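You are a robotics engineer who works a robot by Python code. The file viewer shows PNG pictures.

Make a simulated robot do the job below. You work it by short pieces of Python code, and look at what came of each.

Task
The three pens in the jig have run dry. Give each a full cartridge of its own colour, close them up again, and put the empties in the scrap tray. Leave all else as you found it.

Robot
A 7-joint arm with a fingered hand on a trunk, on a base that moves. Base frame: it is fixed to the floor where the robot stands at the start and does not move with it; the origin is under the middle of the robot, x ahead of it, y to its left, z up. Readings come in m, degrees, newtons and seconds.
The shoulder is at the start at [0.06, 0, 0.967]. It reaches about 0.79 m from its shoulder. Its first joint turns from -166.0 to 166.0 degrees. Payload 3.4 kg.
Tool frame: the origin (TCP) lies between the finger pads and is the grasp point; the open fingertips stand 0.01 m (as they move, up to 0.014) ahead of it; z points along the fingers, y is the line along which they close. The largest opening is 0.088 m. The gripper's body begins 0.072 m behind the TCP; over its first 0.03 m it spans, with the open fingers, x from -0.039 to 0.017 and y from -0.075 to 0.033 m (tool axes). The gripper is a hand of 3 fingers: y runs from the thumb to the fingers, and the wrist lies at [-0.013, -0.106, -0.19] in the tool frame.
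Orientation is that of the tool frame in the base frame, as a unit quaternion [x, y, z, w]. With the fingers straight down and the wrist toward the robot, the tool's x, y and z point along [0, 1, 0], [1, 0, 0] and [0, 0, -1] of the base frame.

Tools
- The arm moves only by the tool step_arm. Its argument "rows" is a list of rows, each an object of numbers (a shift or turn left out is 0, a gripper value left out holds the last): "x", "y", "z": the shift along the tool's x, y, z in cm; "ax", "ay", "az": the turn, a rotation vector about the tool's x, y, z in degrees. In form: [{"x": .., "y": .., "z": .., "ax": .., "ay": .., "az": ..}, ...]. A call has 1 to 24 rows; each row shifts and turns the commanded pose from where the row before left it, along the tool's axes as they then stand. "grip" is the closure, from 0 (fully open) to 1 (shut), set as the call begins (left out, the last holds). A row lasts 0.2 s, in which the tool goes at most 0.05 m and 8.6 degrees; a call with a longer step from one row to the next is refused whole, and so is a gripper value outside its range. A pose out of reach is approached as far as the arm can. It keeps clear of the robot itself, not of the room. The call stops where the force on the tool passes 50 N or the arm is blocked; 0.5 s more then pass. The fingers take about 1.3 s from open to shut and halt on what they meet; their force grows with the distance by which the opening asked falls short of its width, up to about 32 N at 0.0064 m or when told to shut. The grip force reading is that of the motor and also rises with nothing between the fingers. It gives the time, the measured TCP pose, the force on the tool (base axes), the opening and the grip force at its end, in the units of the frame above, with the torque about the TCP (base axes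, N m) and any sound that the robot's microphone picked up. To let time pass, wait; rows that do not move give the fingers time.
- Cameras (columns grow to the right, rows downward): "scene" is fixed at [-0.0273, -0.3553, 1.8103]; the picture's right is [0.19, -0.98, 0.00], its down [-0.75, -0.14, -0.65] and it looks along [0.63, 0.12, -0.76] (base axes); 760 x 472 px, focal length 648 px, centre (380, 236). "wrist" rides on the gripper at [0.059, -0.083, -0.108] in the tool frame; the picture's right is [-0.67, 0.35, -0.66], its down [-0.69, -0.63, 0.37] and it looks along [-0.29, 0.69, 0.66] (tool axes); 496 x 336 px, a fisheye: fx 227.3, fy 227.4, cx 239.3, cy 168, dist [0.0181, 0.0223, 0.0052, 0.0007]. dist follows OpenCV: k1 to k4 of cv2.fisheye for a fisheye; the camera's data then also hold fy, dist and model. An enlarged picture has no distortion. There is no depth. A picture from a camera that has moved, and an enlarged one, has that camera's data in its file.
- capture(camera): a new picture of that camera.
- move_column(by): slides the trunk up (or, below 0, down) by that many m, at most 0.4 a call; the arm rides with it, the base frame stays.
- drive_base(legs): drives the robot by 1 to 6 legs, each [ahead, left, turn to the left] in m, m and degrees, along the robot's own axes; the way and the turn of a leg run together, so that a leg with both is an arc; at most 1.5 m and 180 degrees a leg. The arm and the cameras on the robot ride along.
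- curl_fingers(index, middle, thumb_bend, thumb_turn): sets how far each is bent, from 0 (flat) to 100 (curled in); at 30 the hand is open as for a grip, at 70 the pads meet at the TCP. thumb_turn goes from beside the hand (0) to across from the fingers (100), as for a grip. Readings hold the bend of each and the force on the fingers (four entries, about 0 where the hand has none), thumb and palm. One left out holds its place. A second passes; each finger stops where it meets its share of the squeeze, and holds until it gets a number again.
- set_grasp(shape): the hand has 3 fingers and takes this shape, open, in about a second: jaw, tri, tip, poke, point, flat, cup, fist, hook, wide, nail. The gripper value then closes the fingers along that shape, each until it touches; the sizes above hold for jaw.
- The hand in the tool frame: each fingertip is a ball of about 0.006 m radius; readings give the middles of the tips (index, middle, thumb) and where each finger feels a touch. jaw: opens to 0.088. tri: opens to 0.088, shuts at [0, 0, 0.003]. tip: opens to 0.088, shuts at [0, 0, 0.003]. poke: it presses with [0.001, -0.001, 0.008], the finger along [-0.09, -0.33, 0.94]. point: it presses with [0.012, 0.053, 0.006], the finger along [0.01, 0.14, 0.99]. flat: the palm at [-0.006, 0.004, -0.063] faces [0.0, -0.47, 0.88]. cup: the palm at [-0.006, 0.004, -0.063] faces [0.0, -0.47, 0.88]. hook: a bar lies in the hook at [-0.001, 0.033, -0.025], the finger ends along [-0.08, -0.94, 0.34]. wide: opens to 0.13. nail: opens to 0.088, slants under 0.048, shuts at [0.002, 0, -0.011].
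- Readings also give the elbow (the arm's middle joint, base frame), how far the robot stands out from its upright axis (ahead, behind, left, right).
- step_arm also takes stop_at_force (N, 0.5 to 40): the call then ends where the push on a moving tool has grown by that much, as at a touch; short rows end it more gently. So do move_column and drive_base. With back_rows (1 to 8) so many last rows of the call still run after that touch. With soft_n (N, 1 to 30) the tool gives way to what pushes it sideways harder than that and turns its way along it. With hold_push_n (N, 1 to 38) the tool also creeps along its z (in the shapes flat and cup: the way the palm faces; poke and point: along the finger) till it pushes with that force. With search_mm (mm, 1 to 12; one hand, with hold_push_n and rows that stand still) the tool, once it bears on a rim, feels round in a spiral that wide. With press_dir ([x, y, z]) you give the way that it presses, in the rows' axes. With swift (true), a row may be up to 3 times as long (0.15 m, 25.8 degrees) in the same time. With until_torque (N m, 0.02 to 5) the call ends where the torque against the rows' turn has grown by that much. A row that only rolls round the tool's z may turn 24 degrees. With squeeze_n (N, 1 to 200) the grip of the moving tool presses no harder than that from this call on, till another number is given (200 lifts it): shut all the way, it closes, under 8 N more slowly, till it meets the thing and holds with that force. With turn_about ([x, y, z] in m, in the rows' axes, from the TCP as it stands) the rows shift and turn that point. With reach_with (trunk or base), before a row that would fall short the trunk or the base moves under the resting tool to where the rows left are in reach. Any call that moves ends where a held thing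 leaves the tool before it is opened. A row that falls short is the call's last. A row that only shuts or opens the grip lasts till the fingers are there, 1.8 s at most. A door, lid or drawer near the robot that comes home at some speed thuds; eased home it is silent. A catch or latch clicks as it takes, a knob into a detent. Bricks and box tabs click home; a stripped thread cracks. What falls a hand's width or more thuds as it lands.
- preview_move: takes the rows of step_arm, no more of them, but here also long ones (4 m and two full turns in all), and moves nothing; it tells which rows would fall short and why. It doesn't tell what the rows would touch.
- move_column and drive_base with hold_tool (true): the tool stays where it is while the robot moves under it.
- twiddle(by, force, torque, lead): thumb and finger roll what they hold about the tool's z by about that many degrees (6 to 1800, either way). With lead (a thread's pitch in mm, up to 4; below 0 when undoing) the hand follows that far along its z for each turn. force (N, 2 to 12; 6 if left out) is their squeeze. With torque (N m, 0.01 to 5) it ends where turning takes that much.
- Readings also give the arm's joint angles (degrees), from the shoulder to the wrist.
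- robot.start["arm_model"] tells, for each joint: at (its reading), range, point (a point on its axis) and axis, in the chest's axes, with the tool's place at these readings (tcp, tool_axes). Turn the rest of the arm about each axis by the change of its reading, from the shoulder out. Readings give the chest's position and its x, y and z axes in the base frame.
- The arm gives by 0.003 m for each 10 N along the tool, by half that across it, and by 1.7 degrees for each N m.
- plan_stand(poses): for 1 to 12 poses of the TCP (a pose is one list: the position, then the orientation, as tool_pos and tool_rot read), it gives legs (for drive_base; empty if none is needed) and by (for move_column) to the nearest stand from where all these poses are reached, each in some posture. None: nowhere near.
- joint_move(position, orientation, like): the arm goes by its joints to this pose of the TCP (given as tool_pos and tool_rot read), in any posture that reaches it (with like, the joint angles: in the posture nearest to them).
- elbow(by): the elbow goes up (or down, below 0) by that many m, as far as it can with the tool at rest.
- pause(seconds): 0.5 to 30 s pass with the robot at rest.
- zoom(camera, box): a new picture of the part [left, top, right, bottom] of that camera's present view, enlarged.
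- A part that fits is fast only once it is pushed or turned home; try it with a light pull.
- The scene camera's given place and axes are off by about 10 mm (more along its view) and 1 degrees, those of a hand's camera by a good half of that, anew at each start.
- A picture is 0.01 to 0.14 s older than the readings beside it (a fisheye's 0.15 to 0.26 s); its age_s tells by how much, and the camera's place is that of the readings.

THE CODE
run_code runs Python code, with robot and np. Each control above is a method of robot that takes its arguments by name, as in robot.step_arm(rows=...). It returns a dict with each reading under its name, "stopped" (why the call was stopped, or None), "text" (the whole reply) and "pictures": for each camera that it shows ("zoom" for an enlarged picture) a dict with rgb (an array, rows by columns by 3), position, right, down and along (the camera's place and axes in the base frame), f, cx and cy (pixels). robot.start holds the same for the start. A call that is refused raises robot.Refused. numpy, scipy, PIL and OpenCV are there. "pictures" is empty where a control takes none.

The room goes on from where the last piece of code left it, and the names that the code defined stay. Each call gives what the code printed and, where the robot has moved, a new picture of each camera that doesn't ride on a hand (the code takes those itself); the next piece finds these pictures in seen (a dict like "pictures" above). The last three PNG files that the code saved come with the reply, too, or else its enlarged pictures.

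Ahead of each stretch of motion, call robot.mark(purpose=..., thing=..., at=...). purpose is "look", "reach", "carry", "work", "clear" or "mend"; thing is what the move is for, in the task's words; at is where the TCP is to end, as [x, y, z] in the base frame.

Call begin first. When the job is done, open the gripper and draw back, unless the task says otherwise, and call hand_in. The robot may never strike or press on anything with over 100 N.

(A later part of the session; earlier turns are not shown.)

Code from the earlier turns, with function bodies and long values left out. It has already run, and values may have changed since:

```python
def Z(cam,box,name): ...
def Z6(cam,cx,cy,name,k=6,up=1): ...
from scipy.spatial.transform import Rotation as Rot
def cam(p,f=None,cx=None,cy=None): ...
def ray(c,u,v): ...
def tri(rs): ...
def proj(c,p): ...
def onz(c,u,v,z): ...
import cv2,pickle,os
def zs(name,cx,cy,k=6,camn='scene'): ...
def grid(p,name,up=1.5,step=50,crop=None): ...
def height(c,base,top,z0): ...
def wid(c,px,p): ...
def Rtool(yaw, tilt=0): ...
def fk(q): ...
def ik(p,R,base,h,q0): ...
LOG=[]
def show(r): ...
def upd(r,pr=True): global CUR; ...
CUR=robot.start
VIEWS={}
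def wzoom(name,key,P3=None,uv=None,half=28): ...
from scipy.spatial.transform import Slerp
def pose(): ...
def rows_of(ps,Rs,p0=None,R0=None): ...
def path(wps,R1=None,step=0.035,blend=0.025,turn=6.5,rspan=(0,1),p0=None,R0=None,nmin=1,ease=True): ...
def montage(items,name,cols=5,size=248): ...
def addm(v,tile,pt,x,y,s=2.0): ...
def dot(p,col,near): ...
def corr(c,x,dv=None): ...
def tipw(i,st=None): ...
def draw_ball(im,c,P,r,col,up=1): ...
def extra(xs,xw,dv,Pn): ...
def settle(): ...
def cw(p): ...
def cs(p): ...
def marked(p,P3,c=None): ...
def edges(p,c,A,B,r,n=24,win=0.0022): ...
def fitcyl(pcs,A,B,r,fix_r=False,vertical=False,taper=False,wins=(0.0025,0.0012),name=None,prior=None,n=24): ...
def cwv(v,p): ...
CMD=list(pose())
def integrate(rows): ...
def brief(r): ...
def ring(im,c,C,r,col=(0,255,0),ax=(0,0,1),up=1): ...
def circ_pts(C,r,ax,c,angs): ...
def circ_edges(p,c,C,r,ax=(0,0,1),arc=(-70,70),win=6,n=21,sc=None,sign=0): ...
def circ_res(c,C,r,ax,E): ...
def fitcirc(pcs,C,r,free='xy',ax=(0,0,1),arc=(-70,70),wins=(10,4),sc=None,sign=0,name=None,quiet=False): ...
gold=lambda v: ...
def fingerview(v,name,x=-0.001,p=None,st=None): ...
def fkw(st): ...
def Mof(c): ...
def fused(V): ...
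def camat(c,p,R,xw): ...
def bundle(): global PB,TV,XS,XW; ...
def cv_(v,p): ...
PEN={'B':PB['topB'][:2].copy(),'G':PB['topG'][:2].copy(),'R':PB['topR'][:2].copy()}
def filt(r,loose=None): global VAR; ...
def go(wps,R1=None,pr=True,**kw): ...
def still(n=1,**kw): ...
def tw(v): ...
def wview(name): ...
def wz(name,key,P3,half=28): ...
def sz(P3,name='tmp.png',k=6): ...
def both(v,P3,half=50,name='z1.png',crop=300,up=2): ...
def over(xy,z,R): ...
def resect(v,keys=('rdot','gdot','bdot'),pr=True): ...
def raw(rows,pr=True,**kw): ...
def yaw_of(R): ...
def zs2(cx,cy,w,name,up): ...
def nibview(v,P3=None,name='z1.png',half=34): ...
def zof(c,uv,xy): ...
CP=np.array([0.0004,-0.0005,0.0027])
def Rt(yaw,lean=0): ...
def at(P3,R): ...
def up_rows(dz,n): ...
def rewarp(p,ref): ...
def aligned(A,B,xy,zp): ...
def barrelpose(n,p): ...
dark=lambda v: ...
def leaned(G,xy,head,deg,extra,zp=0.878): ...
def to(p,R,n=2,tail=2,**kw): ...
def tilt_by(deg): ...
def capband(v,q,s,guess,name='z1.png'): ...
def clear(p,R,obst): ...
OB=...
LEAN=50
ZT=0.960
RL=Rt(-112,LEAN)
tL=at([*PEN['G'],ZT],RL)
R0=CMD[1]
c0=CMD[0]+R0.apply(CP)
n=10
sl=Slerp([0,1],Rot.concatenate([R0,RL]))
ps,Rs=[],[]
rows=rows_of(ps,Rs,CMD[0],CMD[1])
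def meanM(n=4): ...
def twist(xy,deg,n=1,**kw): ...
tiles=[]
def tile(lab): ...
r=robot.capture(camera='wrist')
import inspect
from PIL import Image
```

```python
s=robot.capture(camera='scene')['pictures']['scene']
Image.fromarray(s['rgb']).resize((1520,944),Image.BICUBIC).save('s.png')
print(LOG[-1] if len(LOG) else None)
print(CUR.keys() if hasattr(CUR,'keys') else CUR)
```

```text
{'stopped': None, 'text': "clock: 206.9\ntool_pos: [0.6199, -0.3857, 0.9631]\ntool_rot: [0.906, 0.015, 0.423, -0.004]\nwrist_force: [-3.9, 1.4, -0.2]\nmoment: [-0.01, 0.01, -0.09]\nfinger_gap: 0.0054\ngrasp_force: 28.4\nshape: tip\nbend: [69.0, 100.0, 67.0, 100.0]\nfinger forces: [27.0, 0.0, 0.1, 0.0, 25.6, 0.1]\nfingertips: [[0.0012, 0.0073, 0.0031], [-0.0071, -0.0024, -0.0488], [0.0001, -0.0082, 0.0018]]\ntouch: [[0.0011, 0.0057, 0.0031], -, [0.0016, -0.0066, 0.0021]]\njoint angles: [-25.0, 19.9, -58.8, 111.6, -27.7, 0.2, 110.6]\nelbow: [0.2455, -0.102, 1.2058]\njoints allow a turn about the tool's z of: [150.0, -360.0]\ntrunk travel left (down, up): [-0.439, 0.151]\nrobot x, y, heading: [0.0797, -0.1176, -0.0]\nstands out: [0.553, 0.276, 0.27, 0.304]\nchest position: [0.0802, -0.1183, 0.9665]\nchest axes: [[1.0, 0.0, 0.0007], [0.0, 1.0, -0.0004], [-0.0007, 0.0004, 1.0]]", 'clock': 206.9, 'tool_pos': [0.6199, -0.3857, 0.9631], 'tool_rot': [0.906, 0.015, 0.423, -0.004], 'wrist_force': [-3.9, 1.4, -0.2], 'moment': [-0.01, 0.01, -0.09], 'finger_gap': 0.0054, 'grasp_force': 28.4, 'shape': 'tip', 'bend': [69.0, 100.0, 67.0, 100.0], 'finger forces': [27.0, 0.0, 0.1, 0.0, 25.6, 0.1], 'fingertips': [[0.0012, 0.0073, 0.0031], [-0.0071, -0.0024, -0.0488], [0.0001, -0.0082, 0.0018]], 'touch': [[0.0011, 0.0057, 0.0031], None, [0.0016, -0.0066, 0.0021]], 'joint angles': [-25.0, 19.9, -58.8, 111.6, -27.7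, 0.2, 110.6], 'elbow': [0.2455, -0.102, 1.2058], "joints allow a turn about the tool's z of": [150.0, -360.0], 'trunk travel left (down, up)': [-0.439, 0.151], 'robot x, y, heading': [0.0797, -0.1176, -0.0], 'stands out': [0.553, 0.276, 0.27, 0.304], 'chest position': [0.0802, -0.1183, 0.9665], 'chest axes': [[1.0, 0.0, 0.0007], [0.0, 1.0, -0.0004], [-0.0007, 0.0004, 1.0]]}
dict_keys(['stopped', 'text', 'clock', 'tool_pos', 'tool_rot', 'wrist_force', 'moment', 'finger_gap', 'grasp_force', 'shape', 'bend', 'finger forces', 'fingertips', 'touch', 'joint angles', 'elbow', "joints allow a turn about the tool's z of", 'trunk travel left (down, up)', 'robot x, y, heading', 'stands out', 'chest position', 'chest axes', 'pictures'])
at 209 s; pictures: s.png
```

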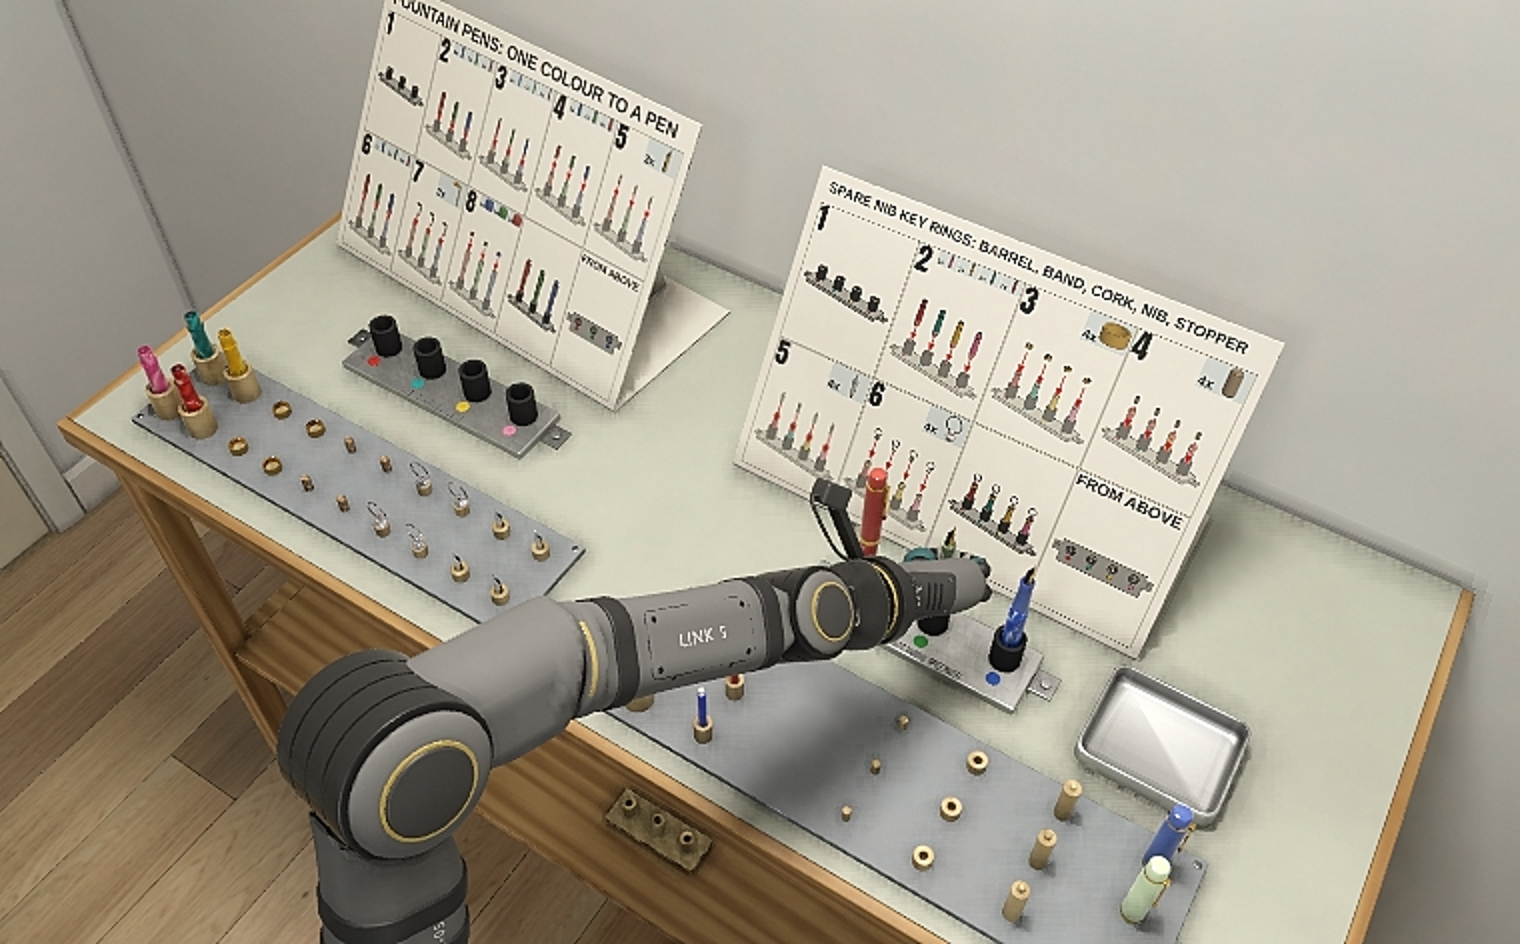

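```python
for i,l in enumerate(LOG):
    print(i,l.get('clock'),l.get('shape'),l.get('tool_pos'),'F',l.get('wrist_force'),'M',l.get('moment'),'gap',l.get('finger_gap'),'gf',l.get('grasp_force'),(l.get('stopped') or '')[:40],l.get('heard') or '')
z=robot.zoom(camera='scene',box=[225,30,345,120])['pictures']['zoom']; Image.fromarray(z['rgb']).save('z1.png'); print(z['rgb'].shape)
z=robot.zoom(camera='scene',box=[165,0,285,90])['pictures']['zoom']; Image.fromarray(z['rgb']).save('z2.png')
z=robot.zoom(camera='scene',box=[165,62,305,172])['pictures']['zoom']; Image.fromarray(z['rgb']).save('z3.png')
```

```text
0.033 gf 0.1  
24 92.9 tri [0.5889, -0.4628, 0.973] F [-0.6, 0.2, 0.8] M [-0.01, 0.04, -0.01] gap 0.0808 gf 0.1  
25 94.5 tri [0.6001, -0.4504, 0.97] F [-0.1, 0.0, -0.2] M [0.01, 0.01, -0.03] gap 0.0234 gf 0.1  
26 96.5 tri [0.6021, -0.4478, 0.9699] F [9.5, 1.8, -0.1] M [-0.08, -0.07, 0.01] gap 0.0028 gf 22.1  
27 99.3 tri [0.5921, -0.4557, 0.9756] F [-0.1, 0.9, 0.0] M [-0.01, 0.0, 0.0] gap 0.044 gf 0.1  
28 100.2 tip [0.592, -0.4557, 0.9756] F [0.0, 0.3, -0.6] M [-0.03, 0.0, 0.03] gap 0.0861 gf 0.0  
29 101.4 tip [0.5992, -0.451, 0.9759] F [-0.8, -0.2, 0.2] M [0.04, -0.01, -0.02] gap 0.0301 gf 8.4  
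30 103.2 tip [0.5996, -0.451, 0.9726] F [0.6, -0.2, 0.3] M [-0.01, 0.0, 0.01] gap 0.0052 gf 20.0  
31 105.1 tip [0.6019, -0.4498, 0.9929] F [1.2, 3.3, -0.6] M [0.02, 0.0, -0.03] gap 0.0002 gf 20.4 stopped in row 6: the held thing left th pop
32 105.7 tip [0.6013, -0.449, 0.9913] F [1.3, 4.9, -0.5] M [-0.01, 0.02, 0.0] gap 0.0 gf 20.2  
33 106.9 fingers [0.6014, -0.4506, 0.9917] F [0.1, 0.6, -0.4] M [-0.01, 0.01, 0.02] gap 0.0008 gf 0.1  
34 108.3 fingers [0.6039, -0.4481, 1.0136] F [0.2, -0.3, 0.6] M [-0.01, 0.01, -0.01] gap 0.0009 gf 0.1  
35 109.1 tip [0.6039, -0.4481, 1.0137] F [0.2, 0.0, -0.5] M [0.04, -0.04, -0.03] gap 0.021 gf 0.1  
36 110.8 tip [0.5996, -0.4519, 0.9897] F [0.3, 0.9, 0.0] M [0.02, 0.01, -0.05] gap 0.0222 gf 0.0  
37 112.6 tip [0.5996, -0.452, 0.9896] F [-0.4, -0.1, -0.4] M [0.01, -0.05, 0.01] gap 0.0055 gf 9.5  
38 113.9 tip [0.5992, -0.4518, 0.9866] F [-0.9, -0.9, 2.0] M [0.02, 0.0, -0.05] gap 0.0047 gf 10.4  snap
39 116.6 tip [0.5987, -0.4519, 0.9683] F [0.6, -0.5, -0.8] M [-0.02, 0.0, -0.01] gap 0.0234 gf 0.1  
40 118.2 tip [0.5988, -0.4519, 0.9678] F [0.0, -0.1, 0.3] M [-0.01, -0.04, -0.01] gap 0.0079 gf 28.0  
41 119.3 tip [0.5993, -0.4529, 0.9702] F [-0.4, 2.1, -13.0] M [-0.04, -0.01, -0.01] gap 0.0075 gf 27.8  
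42 120.6 tip [0.5988, -0.4522, 0.9778] F [-0.9, -0.2, -0.5] M [-0.02, -0.02, -0.02] gap 0.0079 gf 28.0  pop
43 121.4 tip [0.5986, -0.4521, 0.9773] F [-0.6, -0.2, 0.4] M [0.0, -0.03, 0.04] gap 0.008 gf 12.0  
44 123.2 tip [0.5979, -0.4505, 0.9668] F [-0.3, -0.4, 8.0] M [-0.03, -0.02, -0.03] gap 0.0082 gf 20.4  
45 124.1 tip [0.5983, -0.4504, 0.9666] F [-0.3, -0.5, 7.7] M [-0.03, 0.0, -0.01] gap 0.0072 gf 26.2  
46 124.8 tip [0.5974, -0.4504, 0.9663] F [0.3, -0.4, 10.6] M [-0.02, -0.05, -0.05] gap 0.0071 gf 26.3  
47 125.5 tip [0.5981, -0.4512, 0.9657] F [-0.4, -0.6, 10.3] M [-0.02, 0.0, 0.01] gap 0.0071 gf 25.7  
48 126.2 tip [0.5972, -0.4519, 0.9646] F [-0.4, -0.2, 14.0] M [0.03, -0.01, 0.04] gap 0.0071 gf 25.5  
49 127.2 tip [0.598, -0.4518, 0.9666] F [0.4, -0.3, 3.8] M [-0.02, 0.0, -0.02] gap 0.0083 gf 14.8  
50 129.3 tip [0.5989, -0.4521, 0.9695] F [-0.8, -0.5, -0.7] M [-0.02, 0.01, 0.0] gap 0.0074 gf 14.0  
51 130.0 tip [0.5981, -0.4514, 0.9668] F [0.0, -0.1, 2.7] M [0.01, -0.02, 0.01] gap 0.0077 gf 14.3  
52 131.6 tip [0.5965, -0.452, 0.9641] F [0.1, 0.7, 0.1] M [0.01, 0.01, 0.0] gap 0.02 gf 0.0  
53 133.1 tip [0.5991, -0.4494, 0.9879] F [0.0, 0.1, 0.1] M [0.0, -0.04, 0.0] gap 0.02 gf 0.2  
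54 134.8 tip [0.599, -0.4496, 0.9875] F [-1.2, -0.6, 0.0] M [0.0, -0.02, -0.02] gap 0.0001 gf 3.0  
55 136.3 tip [0.5995, -0.451, 0.9829] F [0.0, -0.6, 9.8] M [-0.02, 0.01, -0.02] gap 0.0001 gf 6.2  
56 137.0 tip [0.5991, -0.4508, 0.9825] F [0.5, -0.3, 14.8] M [-0.01, -0.01, 0.04] gap 0.0001 gf 6.1  
57 137.7 tip [0.5994, -0.4504, 0.9827] F [0.6, 0.3, 18.4] M [-0.02, -0.06, 0.01] gap 0.0001 gf 7.0  
58 138.4 tip [0.5982, -0.4512, 0.9827] F [1.4, -1.5, 23.5] M [0.05, -0.04, 0.02] gap 0.0001 gf 6.2  
59 139.3 tip [0.5981, -0.4514, 0.9833] F [1.3, 0.6, 3.4] M [-0.01, 0.03, -0.01] gap 0.0001 gf 6.3  
60 141.3 tip [0.5983, -0.4513, 0.9835] F [0.4, 0.4, -0.1] M [0.0, -0.02, 0.01] gap 0.0231 gf 0.1  
61 142.4 tip [0.5993, -0.4506, 0.976] F [-0.4, 0.7, -0.1] M [0.02, 0.02, 0.03] gap 0.0231 gf 0.0  
62 143.9 tip [0.5992, -0.4508, 0.9762] F [0.1, -0.6, 1.3] M [-0.03, 0.01, 0.01] gap 0.0064 gf 16.4  
63 144.8 tip [0.5984, -0.4517, 0.9774] F [0.1, 0.1, -0.6] M [-0.04, 0.0, 0.02] gap 0.0054 gf 16.1  
64 146.3 tip [0.5996, -0.451, 1.0181] F [-0.2, 0.0, -0.6] M [0.0, 0.03, 0.01] gap 0.0067 gf 9.5  
65 148.4 tip [0.5986, -0.4518, 0.9818] F [1.3, 0.0, -0.7] M [0.0, -0.02, -0.03] gap 0.0054 gf 9.9  
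66 150.0 tip [0.599, -0.453, 0.9734] F [-0.5, -0.1, 11.8] M [0.01, -0.01, 0.01] gap 0.0051 gf 18.1  
67 151.1 tip [0.5985, -0.4525, 0.9772] F [0.2, -0.1, -0.1] M [0.0, 0.02, 0.01] gap 0.0047 gf 18.2  
68 151.9 tip [0.5991, -0.453, 0.9759] F [-0.9, -0.6, 2.5] M [-0.01, 0.0, 0.0] gap 0.0047 gf 18.3  
69 153.6 tip [0.5995, -0.4526, 0.9737] F [-0.3, 0.7, -1.1] M [0.01, -0.04, 0.02] gap 0.0229 gf 0.0  
70 155.1 tip [0.5995, -0.4526, 0.9737] F [0.5, -0.2, 0.0] M [0.01, 0.0, -0.03] gap 0.0229 gf 0.1  
71 156.5 tip [0.5979, -0.452, 0.9659] F [-0.4, -0.9, -0.7] M [-0.01, -0.02, -0.02] gap 0.0229 gf 0.1  
72 158.1 tip [0.598, -0.452, 0.9655] F [0.2, -1.0, 1.0] M [0.02, -0.02, 0.03] gap 0.0094 gf 14.3  
73 159.3 tip [0.6013, -0.4574, 0.9651] F [-1.9, 3.4, 0.1] M [0.04, -0.02, 0.03] gap 0.0092 gf 14.0  
74 160.4 tip [0.6029, -0.4589, 0.9656] F [-3.5, 6.5, -0.2] M [0.04, -0.02, -0.01] gap 0.0066 gf 28.9  
75 161.3 tip [0.603, -0.4607, 0.9686] F [-3.4, 7.1, -6.1] M [0.04, 0.03, 0.0] gap 0.0066 gf 29.0  
76 162.0 tip [0.6049, -0.4599, 0.9698] F [-4.1, 7.5, -8.8] M [-0.01, 0.02, 0.05] gap 0.006 gf 29.5  
77 162.7 tip [0.6031, -0.4613, 0.9728] F [-3.6, 6.0, -9.9] M [0.04, 0.01, -0.01] gap 0.0058 gf 29.3  
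78 163.9 tip [0.6038, -0.4627, 0.9786] F [-0.5, 1.5, -4.9] M [0.01, 0.01, -0.01] gap 0.0059 gf 29.5  
79 164.9 tip [0.6058, -0.469, 0.9802] F [-2.3, 5.8, -0.1] M [0.05, -0.01, 0.03] gap 0.0061 gf 28.8  
80 165.6 tip [0.6083, -0.4726, 0.9822] F [-1.2, 3.2, -2.9] M [0.08, 0.01, 0.01] gap 0.0061 gf 28.9  
81 166.4 tip [0.6083, -0.4756, 0.9842] F [-1.2, 1.9, -2.4] M [0.04, 0.02, 0.05] gap 0.0064 gf 29.0  
82 167.1 tip [0.6097, -0.4806, 0.9877] F [-1.0, 1.2, -0.3] M [0.06, 0.02, 0.0] gap 0.0068 gf 28.7  
83 168.5 tip [0.6117, -0.4851, 0.991] F [-0.6, 0.2, 0.7] M [0.05, 0.02, 0.02] gap 0.0067 gf 28.9  
84 169.2 tip [0.6117, -0.4853, 0.991] F [-0.1, 1.1, 0.3] M [0.05, 0.03, -0.01] gap 0.0069 gf 13.2  
85 171.3 tip [0.5995, -0.4485, 0.9974] F [0.0, 0.8, 0.3] M [0.01, -0.01, 0.01] gap 0.0072 gf 11.7  
86 173.8 tip [0.5983, -0.4495, 0.9658] F [0.2, 0.5, 1.9] M [0.08, 0.03, -0.03] gap 0.0073 gf 11.8 stopped in row 6: the force on the tool  
87 175.2 tip [0.5985, -0.4497, 0.9657] F [-0.2, -0.2, 0.2] M [0.03, -0.03, 0.03] gap 0.0285 gf 0.0  
88 177.8 tip [0.6252, -0.3852, 1.0264] F [0.2, 0.4, -0.3] M [-0.01, 0.02, 0.02] gap 0.0333 gf 0.2  
89 178.8 tip [0.6246, -0.3838, 1.0026] F [-1.4, 0.8, 0.7] M [0.01, 0.01, -0.02] gap 0.0333 gf 0.0  
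90 180.4 tip [0.6248, -0.3838, 1.0022] F [0.2, -0.3, 0.1] M [-0.02, 0.0, -0.01] gap 0.0101 gf 7.8  
91 181.6 tip [0.625, -0.3845, 1.0048] F [0.5, 0.5, -4.0] M [0.03, 0.02, -0.04] gap 0.0094 gf 17.9  
92 182.8 tip [0.6241, -0.3844, 1.0089] F [0.0, 0.1, 0.0] M [-0.01, 0.0, 0.0] gap 0.0084 gf 8.4  pop
93 186.6 tip [0.3905, -0.5654, 0.9614] F [0.2, -0.3, -0.2] M [-0.03, -0.02, -0.02] gap 0.0112 gf 4.8  
94 188.9 tip [0.3962, -0.5642, 0.928] F [-0.1, 0.1, 2.5] M [0.01, 0.0, 0.0] gap 0.0113 gf 6.1 stopped in row 8: the force on the tool  
95 190.7 tip [0.3957, -0.5643, 0.9277] F [0.0, -0.4, 0.5] M [-0.02, 0.01, -0.01] gap 0.0288 gf 0.0  
96 193.9 tip [0.6263, -0.3857, 0.9918] F [-0.3, 0.1, -0.7] M [0.02, -0.03, 0.01] gap 0.0288 gf 0.0  
97 196.5 tip [0.6221, -0.3836, 0.9631] F [-1.3, -0.3, 0.9] M [0.01, 0.01, 0.0] gap 0.0268 gf 0.0  
98 198.0 tip [0.6221, -0.3841, 0.9626] F [0.0, 0.2, 0.5] M [0.02, 0.02, -0.05] gap 0.0061 gf 28.2  
99 200.9 tip [0.6213, -0.3839, 0.9624] F [-1.1, -0.3, 0.3] M [-0.01, -0.01, -0.09] gap 0.0055 gf 28.5  
100 204.0 tip [0.6203, -0.3851, 0.962] F [-4.2, 1.4, 0.1] M [0.0, 0.02, -0.03] gap 0.0058 gf 27.9  
101 206.9 tip [0.6199, -0.3857, 0.9631] F [-3.9, 1.4, -0.2] M [-0.01, 0.01, -0.09] gap 0.0054 gf 28.4  
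(472, 760, 3)
at 209 s; pictures: z1.png, z2.png, z3.png
```

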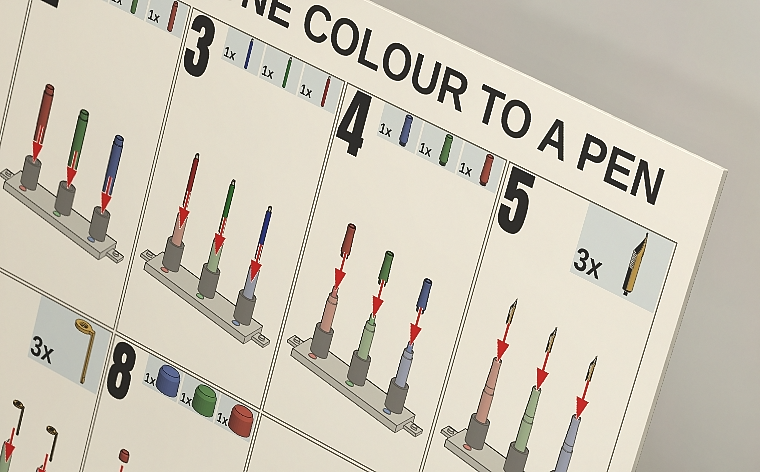

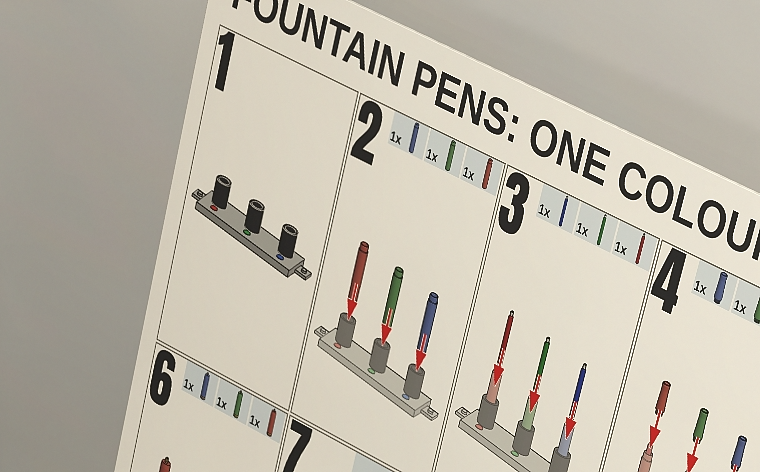

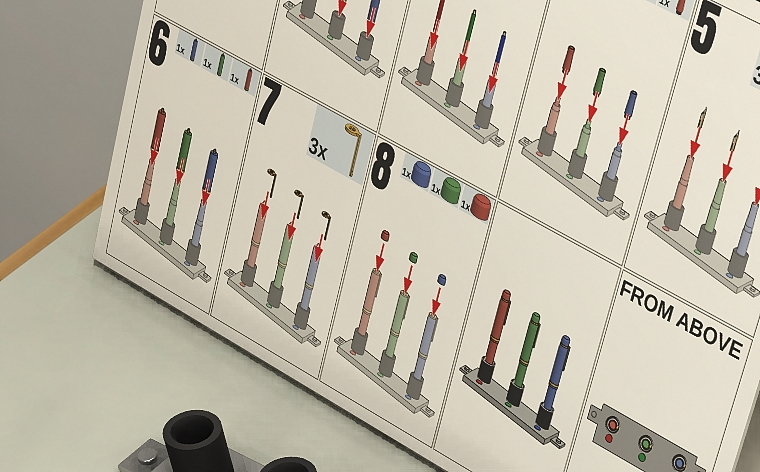

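```python
for i,l in enumerate(LOG[:24]):
    print(i,l.get('clock'),l.get('shape'),l.get('tool_pos'),'F',l.get('wrist_force'),'M',l.get('moment'),'gap',l.get('finger_gap'),'gf',l.get('grasp_force'),(l.get('stopped') or '')[:100],l.get('heard') or '')
for i in [17,18,19,20,21,22,25,26,30,40,41,42,72,97,98,99,100,101]:
    l=LOG[i]; print(i,l['fingertips'],l.get('touch'),l['finger forces'],l['bend'],round(yaw_of(Rot.from_quat(l['tool_rot'])),1))
for i,l in enumerate(LOG):
    ex=[k for k in l if k not in LOG[-1] and k not in('mean force','heard')]
    if ex: print(i,{k:l[k] for k in ex})
print(robot.start['text'][:3000])
```

```text
0 1.4 jaw [0.26, -0.4454, 1.0308] F [0.3, -0.2, -0.3] M [-0.06, 0.01, 0.01] gap 0.0876 gf 0.0  
1 2.3 tip [0.2598, -0.4471, 1.0306] F [-0.3, 0.1, -0.1] M [-0.02, 0.03, 0.0] gap 0.088 gf 0.2  
2 4.0 tip [0.4319, -0.4484, 1.0561] F [0.9, -0.7, 0.0] M [-0.02, -0.02, 0.01] gap 0.0485 gf 0.0  
3 5.8 tip [0.598, -0.4516, 1.0411] F [-0.9, 0.1, 0.2] M [-0.02, -0.01, 0.0] gap 0.0485 gf 0.1  
4 7.0 tip [0.5999, -0.4525, 1.0044] F [0.1, -1.3, 0.0] M [0.01, 0.0, 0.0] gap 0.0298 gf 0.0  
5 8.6 tip [0.6004, -0.453, 1.004] F [1.3, -0.5, -1.3] M [-0.02, -0.04, 0.0] gap 0.0097 gf 20.3  
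6 10.0 tip [0.5995, -0.4521, 1.015] F [-0.1, -0.5, 0.0] M [-0.04, 0.02, 0.0] gap 0.0096 gf 20.2  pop
7 13.9 tip [0.4369, -0.5819, 0.9609] F [-0.9, -0.1, -0.5] M [0.0, -0.01, -0.01] gap 0.008 gf 19.7  
8 14.7 tip [0.4404, -0.5835, 0.9566] F [-0.2, -0.1, -0.6] M [-0.03, 0.01, -0.01] gap 0.0082 gf 20.2  
9 16.9 tip [0.4409, -0.5829, 0.9282] F [0.5, -0.2, 2.0] M [-0.04, -0.04, 0.01] gap 0.0083 gf 20.0 stopped in row 7: the force on the tool changed by as much as was asked; the commanded pose now lies 
10 18.5 tip [0.4405, -0.5831, 0.9279] F [-0.6, 0.5, 0.1] M [0.01, 0.0, 0.02] gap 0.0324 gf 0.1  
11 21.2 tip [0.5986, -0.4517, 0.9977] F [0.7, -0.3, -0.4] M [-0.01, 0.0, 0.02] gap 0.0322 gf 0.0  
12 23.8 tip [0.5995, -0.4512, 0.977] F [-1.4, 0.0, 0.3] M [0.01, -0.01, -0.04] gap 0.0216 gf 0.0  
13 76.0 tip [0.5986, -0.4448, 0.9918] F [-0.3, 1.9, -0.3] M [0.02, 0.03, -0.01] gap 0.0 gf 6.8 it has come off its thread and is still held 
14 77.7 tip [0.5987, -0.4453, 0.9919] F [0.4, 0.3, 0.2] M [0.04, 0.01, 0.0] gap 0.0268 gf 0.0  
15 80.4 tip [0.5978, -0.4505, 0.981] F [0.4, -0.8, 0.1] M [-0.04, 0.0, 0.03] gap 0.0226 gf 0.0  
16 81.5 tip [0.5987, -0.4521, 0.9728] F [0.4, 0.1, 0.3] M [-0.02, 0.01, 0.02] gap 0.0226 gf 0.1  
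17 83.0 tip [0.5982, -0.4534, 0.9732] F [-1.6, -1.9, 0.0] M [-0.07, -0.02, -0.05] gap 0.0019 gf 28.0  
18 84.4 tip [0.599, -0.4523, 0.9752] F [-2.1, -2.6, -11.3] M [-0.09, -0.03, -0.01] gap 0.0014 gf 27.6  
19 86.6 tip [0.5965, -0.4551, 0.9732] F [-4.3, -8.0, 0.1] M [-0.15, -0.03, -0.08] gap 0.0016 gf 28.5  
20 88.2 tip [0.5956, -0.458, 0.9741] F [-1.4, -18.6, 0.2] M [-0.02, -0.02, -0.01] gap 0.0 gf 28.4  
21 89.2 tip [0.5933, -0.4629, 0.9723] F [-4.7, -3.4, 0.5] M [0.04, -0.09, 0.02] gap 0.0 gf 28.0 stopped in row 3: the held thing left the tool; the commanded pose is now the measured one 
22 90.6 tip [0.5891, -0.4627, 0.973] F [-0.3, -1.3, 0.4] M [-0.02, 0.0, 0.02] gap 0.0 gf 27.8  
23 92.0 tip [0.5889, -0.4627, 0.973] F [-0.2, -0.9, 0.6] M [-0.01, -0.01, 0.0] gap 0.033 gf 0.1  
17 [[0.0003, 0.0071, 0.0034], [-0.0067, -0.0029, -0.045], [-0.0008, -0.0101, 0.0023]] [[0.0009, 0.0051, 0.0036], None, [0.0, -0.0065, 0.0019]] [27.4, 0.0, 0.1, 0.0, 25.4, 0.0] [66.0, 97.0, 66.0, 100.0] -70.0
18 [[0.0003, 0.0071, 0.0034], [-0.0076, -0.0026, -0.0487], [-0.0008, -0.0101, 0.0023]] [[0.0011, 0.0059, 0.0038], None, [0.0, -0.007, 0.0019]] [26.1, 0.0, 0.1, 0.0, 24.1, 0.0] [66.0, 100.0, 66.0, 100.0] -69.9
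19 [[0.0003, 0.0071, 0.0034], [-0.0076, -0.0026, -0.0487], [0.0059, -0.0097, 0.002]] [[0.0022, 0.0048, 0.004], None, [0.0068, -0.0067, 0.0022]] [30.7, 0.0, 0.0, 0.0, 25.7, 0.1] [67.0, 100.0, 66.0, 98.0] -34.2
20 [[0.0022, -0.0002, 0.0019], [-0.0074, -0.0008, -0.0488], [-0.0049, 0.0088, -0.0054]] [[0.0032, -0.0008, 0.0008], None, None] [21.0, 0.0, 0.0, 0.1, 0.1, 0.1] [71.0, 100.0, 75.0, 100.0] -70.0
21 [[0.0064, -0.0182, -0.0077], [-0.0068, -0.0006, -0.0489], [-0.0028, 0.0114, -0.007]] [[0.0095, -0.011, -0.0134], None, None] [4.4, 0.0, 0.1, 0.1, 0.0, 0.0] [80.0, 100.0, 81.0, 100.0] -70.0
22 [[0.0064, -0.0182, -0.0077], [-0.0086, 0.0007, -0.0477], [-0.0015, 0.0132, -0.0069]] None [0.0, 0.0, 0.0, 0.0, 0.0, 0.0] [80.0, 100.0, 87.0, 100.0] -70.0
25 [[0.007, 0.0161, 0.0025], [-0.0076, 0.0156, 0.0017], [-0.0001, -0.0136, 0.0028]] None [0.0, 0.1, 0.0, 0.0, 0.1, 0.0] [61.0, 62.0, 61.0, 100.0] -60.3
26 [[0.0051, -0.0004, 0.0027], [-0.0067, 0.0093, 0.0051], [0.0009, -0.0068, 0.0007]] [[0.0013, 0.0008, 0.0067], [-0.0058, 0.007, 0.005], [-0.0013, -0.0047, 0.0007]] [17.2, 18.1, 0.1, 0.0, 10.9, 0.0] [72.0, 65.0, 65.0, 100.0] -60.2
30 [[0.0005, 0.0079, 0.0026], [-0.0075, -0.003, -0.0452], [0.0007, -0.0107, 0.0024]] [[0.0, 0.0048, 0.0028], None, [-0.0001, -0.007, 0.0018]] [19.3, 0.0, 0.0, 0.0, 19.1, 0.0] [67.0, 97.0, 66.0, 100.0] -60.2
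40 [[0.0016, 0.0072, 0.0028], [-0.0071, -0.0024, -0.0455], [-0.0003, -0.0092, 0.002]] [[0.0009, 0.0062, 0.0032], None, [0.0, -0.0053, 0.0018]] [25.9, 0.1, 0.0, 0.0, 25.7, 0.0] [69.0, 97.0, 65.0, 100.0] -60.0
41 [[0.0016, 0.0072, 0.0028], [-0.0066, -0.0024, -0.0489], [-0.0006, -0.01, 0.0011]] [[0.0008, 0.0052, 0.0012], None, [0.0, -0.0066, 0.0018]] [22.1, 0.0, 0.1, 0.2, 24.5, 0.0] [69.0, 100.0, 65.0, 100.0] -60.1
42 [[0.0016, 0.0072, 0.0028], [-0.0066, -0.0024, -0.0489], [0.0003, -0.0089, 0.0018]] [[0.001, 0.0062, 0.0025], None, [0.0015, -0.0054, 0.0017]] [27.2, 0.0, 0.0, 0.0, 26.9, 0.1] [69.0, 100.0, 65.0, 100.0] -60.0
72 [[0.0008, 0.0103, 0.0037], [-0.0065, -0.0033, -0.045], [0.0004, -0.0086, 0.0027]] [[-0.0003, 0.0069, 0.0035], None, [0.0007, -0.0054, 0.0017]] [12.7, 0.0, 0.0, 0.1, 12.4, 0.0] [67.0, 97.0, 67.0, 100.0] -70.0
97 [[-0.0004, 0.0192, 0.0037], [-0.0071, -0.003, -0.0385], [-0.0003, -0.0205, 0.0026]] None [0.0, 0.0, 0.0, 0.0, 0.0, 0.0] [57.0, 93.0, 58.0, 100.0] -112.0
98 [[0.0001, 0.0089, 0.0027], [-0.0072, -0.0029, -0.043], [-0.0007, -0.008, 0.0023]] [[0.0011, 0.0069, 0.003], None, [0.0003, -0.0048, 0.0019]] [28.6, 0.0, 0.0, 0.1, 26.9, 0.0] [67.0, 95.0, 67.0, 100.0] -112.0
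99 [[0.0001, 0.0089, 0.0027], [-0.0071, -0.0024, -0.0488], [0.0013, -0.0077, 0.0017]] [[0.0004, 0.006, 0.0027], None, [0.0006, -0.0052, 0.0012]] [27.0, 0.1, 0.0, 0.0, 25.1, 0.0] [67.0, 100.0, 67.0, 100.0] -104.2
100 [[0.0012, 0.0077, 0.0029], [-0.0071, -0.0024, -0.0488], [0.0013, -0.0077, 0.0017]] [[0.0011, 0.0054, 0.0032], None, [0.0018, -0.0046, 0.0019]] [26.5, 0.1, 0.0, 0.0, 24.1, 0.1] [68.0, 100.0, 67.0, 100.0] -95.9
101 [[0.0012, 0.0073, 0.0031], [-0.0071, -0.0024, -0.0488], [0.0001, -0.0082, 0.0018]] [[0.0011, 0.0057, 0.0031], None, [0.0016, -0.0066, 0.0021]] [27.0, 0.0, 0.1, 0.0, 25.6, 0.1] [69.0, 100.0, 67.0, 100.0] -88.2
9 {'stopped in row 7': "the force on the tool changed by as much as was asked; the commanded pose now lies on the row's line, as far along as the tool got"}
13 {'fingers rolled': -290.0, 'strokes': 5}
21 {'stopped in row 3': 'the held thing left the tool; the commanded pose is now the measured one'}
31 {'stopped in row 6': 'the held thing left the tool; the commanded pose is now the measured one'}
86 {'stopped in row 6': "the force on the tool changed by as much as was asked; the commanded pose now lies on the row's line, as far along as the tool got"}
94 {'stopped in row 8': "the force on the tool changed by as much as was asked; the commanded pose now lies on the row's line, as far along as the tool got"}
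clock: 0.0
tool_pos: [0.1803, -0.3264, 1.0296]
tool_rot: [0.707, 0.707, -0.001, 0.0]
wrist_force: [0.0, -0.1, 0.2]
moment: [-0.02, 0.01, 0.04]
finger_gap: 0.0875
grasp_force: 0.0
shape: jaw
bend: [30.0, 30.0, 30.0, 97.0]
finger forces: [0.0, 0.0, 0.0, 0.0, 0.1, 0.0]
fingertips: [[0.005, 0.049, 0.0022], [-0.0094, 0.05, 0.0026], [0.0004, -0.0501, 0.0008]]
joint angles: [18.4, -3.7, -66.4, 99.0, 34.0, 80.6, -90.1]
elbow: [0.0486, -0.0272, 1.2253]
trunk travel left (down, up): [-0.44, 0.15]
robot x, y, heading: [-0.0027, -0.0017, 0.1]
stands out: [0.245, 0.245, 0.237, 0.375]
chest position: [-0.0005, 0.0002, 0.9661]
chest axes: [[1.0, 0.0, 0.0009], [0.0, 1.0, -0.0001], [-0.0009, 0.0001, 1.0]]
at 209 s; pictures: none, as the robot has not moved
```

```python
print([(l,t.shape) for l,t in tiles])
sc=[t for l,t in tiles if t.shape[0]==170]; wr=[t for l,t in tiles if t.shape[0]!=170]
def gam(a,g=0.6): return (255*(a/255.)**g).astype(np.uint8)
Image.fromarray(np.hstack([cv2.resize(gam(t[10:130,45:125]),(400,600),interpolation=cv2.INTER_CUBIC) for t in sc])).save('z1.png')
Image.fromarray(np.hstack([cv2.resize(gam(t),(450,450),interpolation=cv2.INTER_AREA) for t in wr])).save('z2.png')
q=wz('tmp','a',np.r_[PEN['G'],0.96],half=60); Image.fromarray(gam(q['rgb'],0.8)).resize((900,900),Image.BICUBIC).save('z3.png')
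```

```text
[('0', (496, 496, 3)), ('0', (170, 170, 3)), ('8', (496, 496, 3)), ('8', (170, 170, 3)), ('16', (496, 496, 3)), ('16', (170, 170, 3)), ('24', (496, 496, 3)), ('24', (170, 170, 3))]
at 209 s; pictures: z1.png, z2.png, z3.png
```

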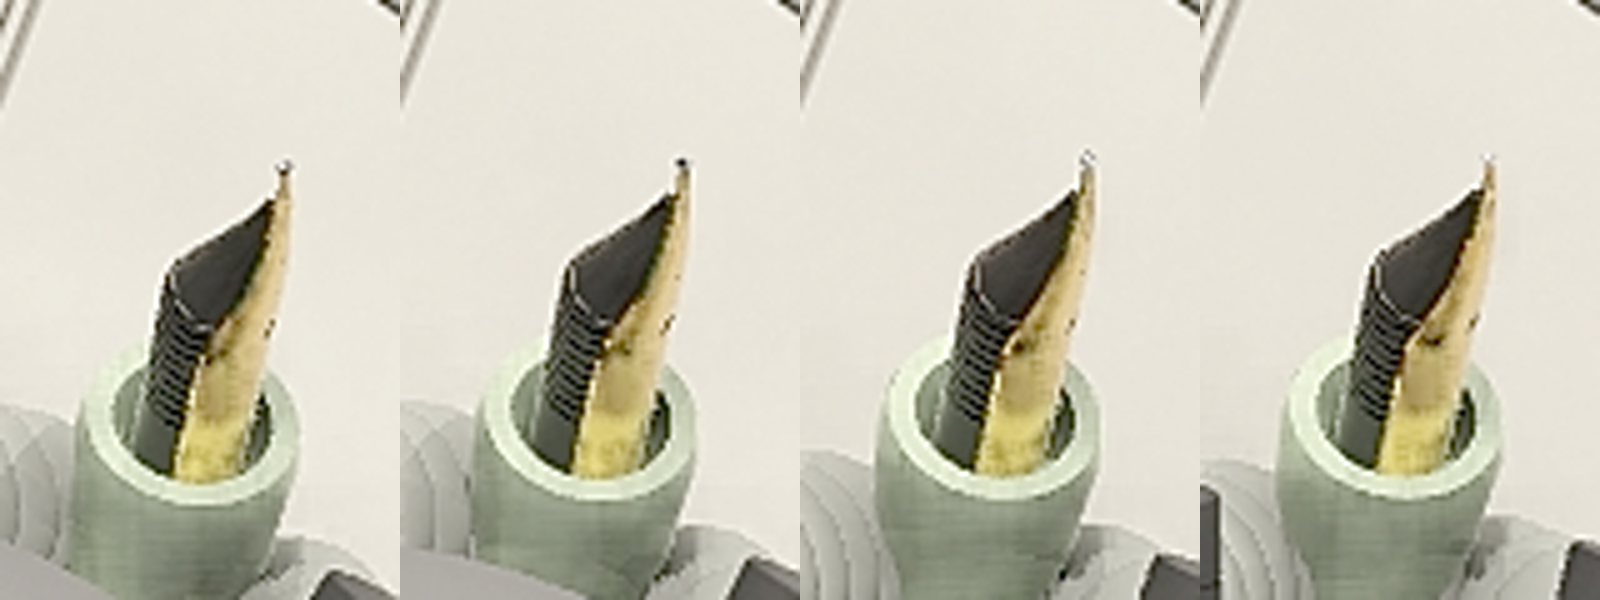

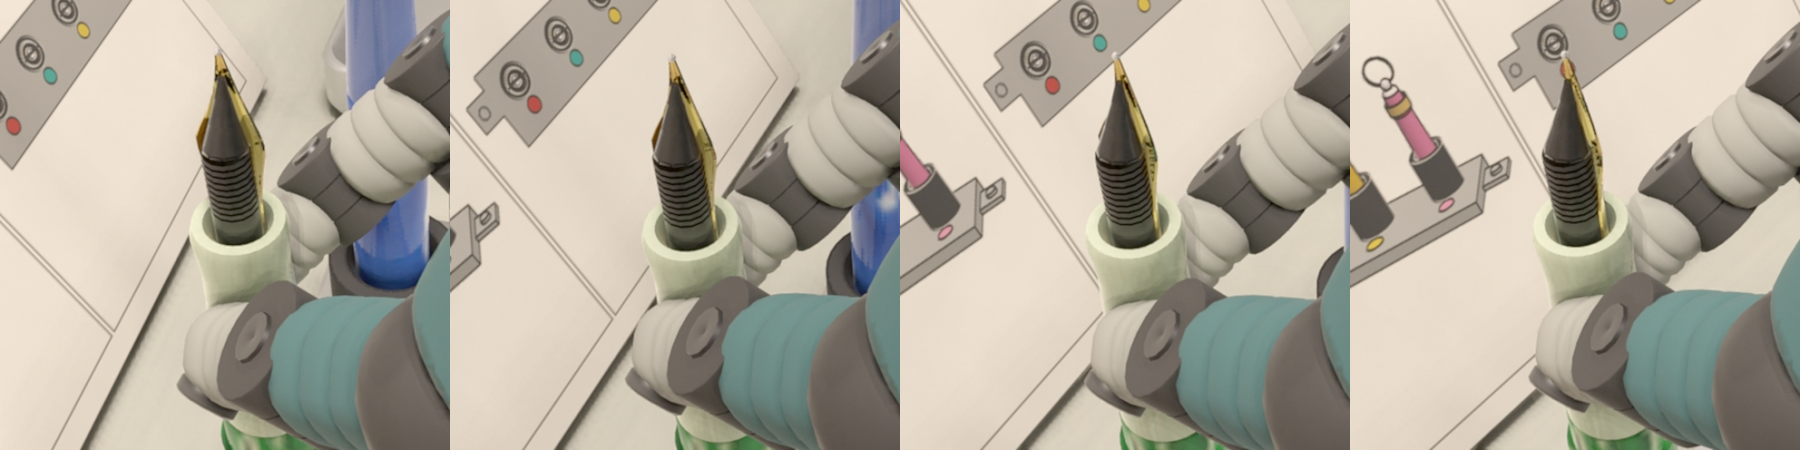

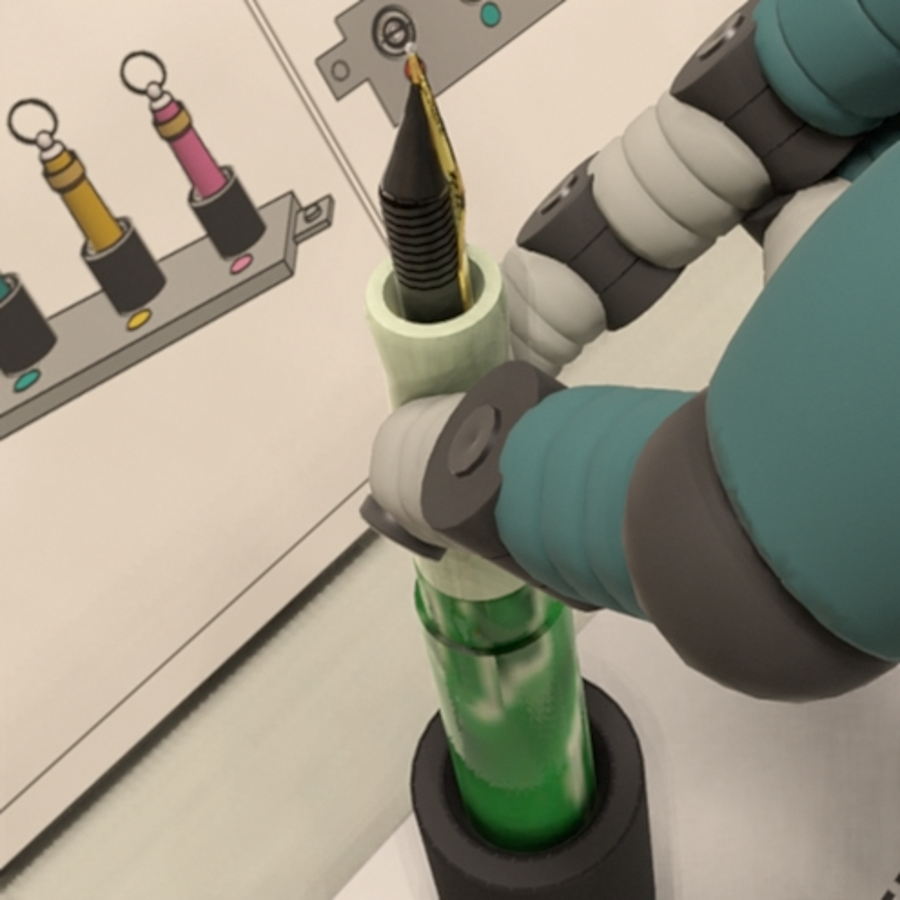

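```python
from scipy.ndimage import gaussian_filter as gf
def hp(a,s1=0.8,s2=6,gain=14):
    g=a.astype(float).mean(2); return np.clip(128+gain*(gf(g,s1)-gf(g,s2)),0,255).astype(np.uint8)
Image.fromarray(np.hstack([cv2.resize(hp(t)[210:350,200:330],(455,490),interpolation=cv2.INTER_CUBIC) for t in wr])).save('z1.png')
Image.fromarray(np.hstack([cv2.resize(hp(t,0.6,4,10)[70:150,50:115],(455,560),interpolation=cv2.INTER_CUBIC) for t in sc])).save('z2.png')
q=wz('tmp','a',np.r_[PEN['G'],0.970],half=14); Image.fromarray(np.hstack([q['rgb'],np.dstack([hp(q['rgb'],2,16,16)]*3)])).save('z3.png')
```

```text
at 209 s; pictures: z1.png, z2.png, z3.png
```

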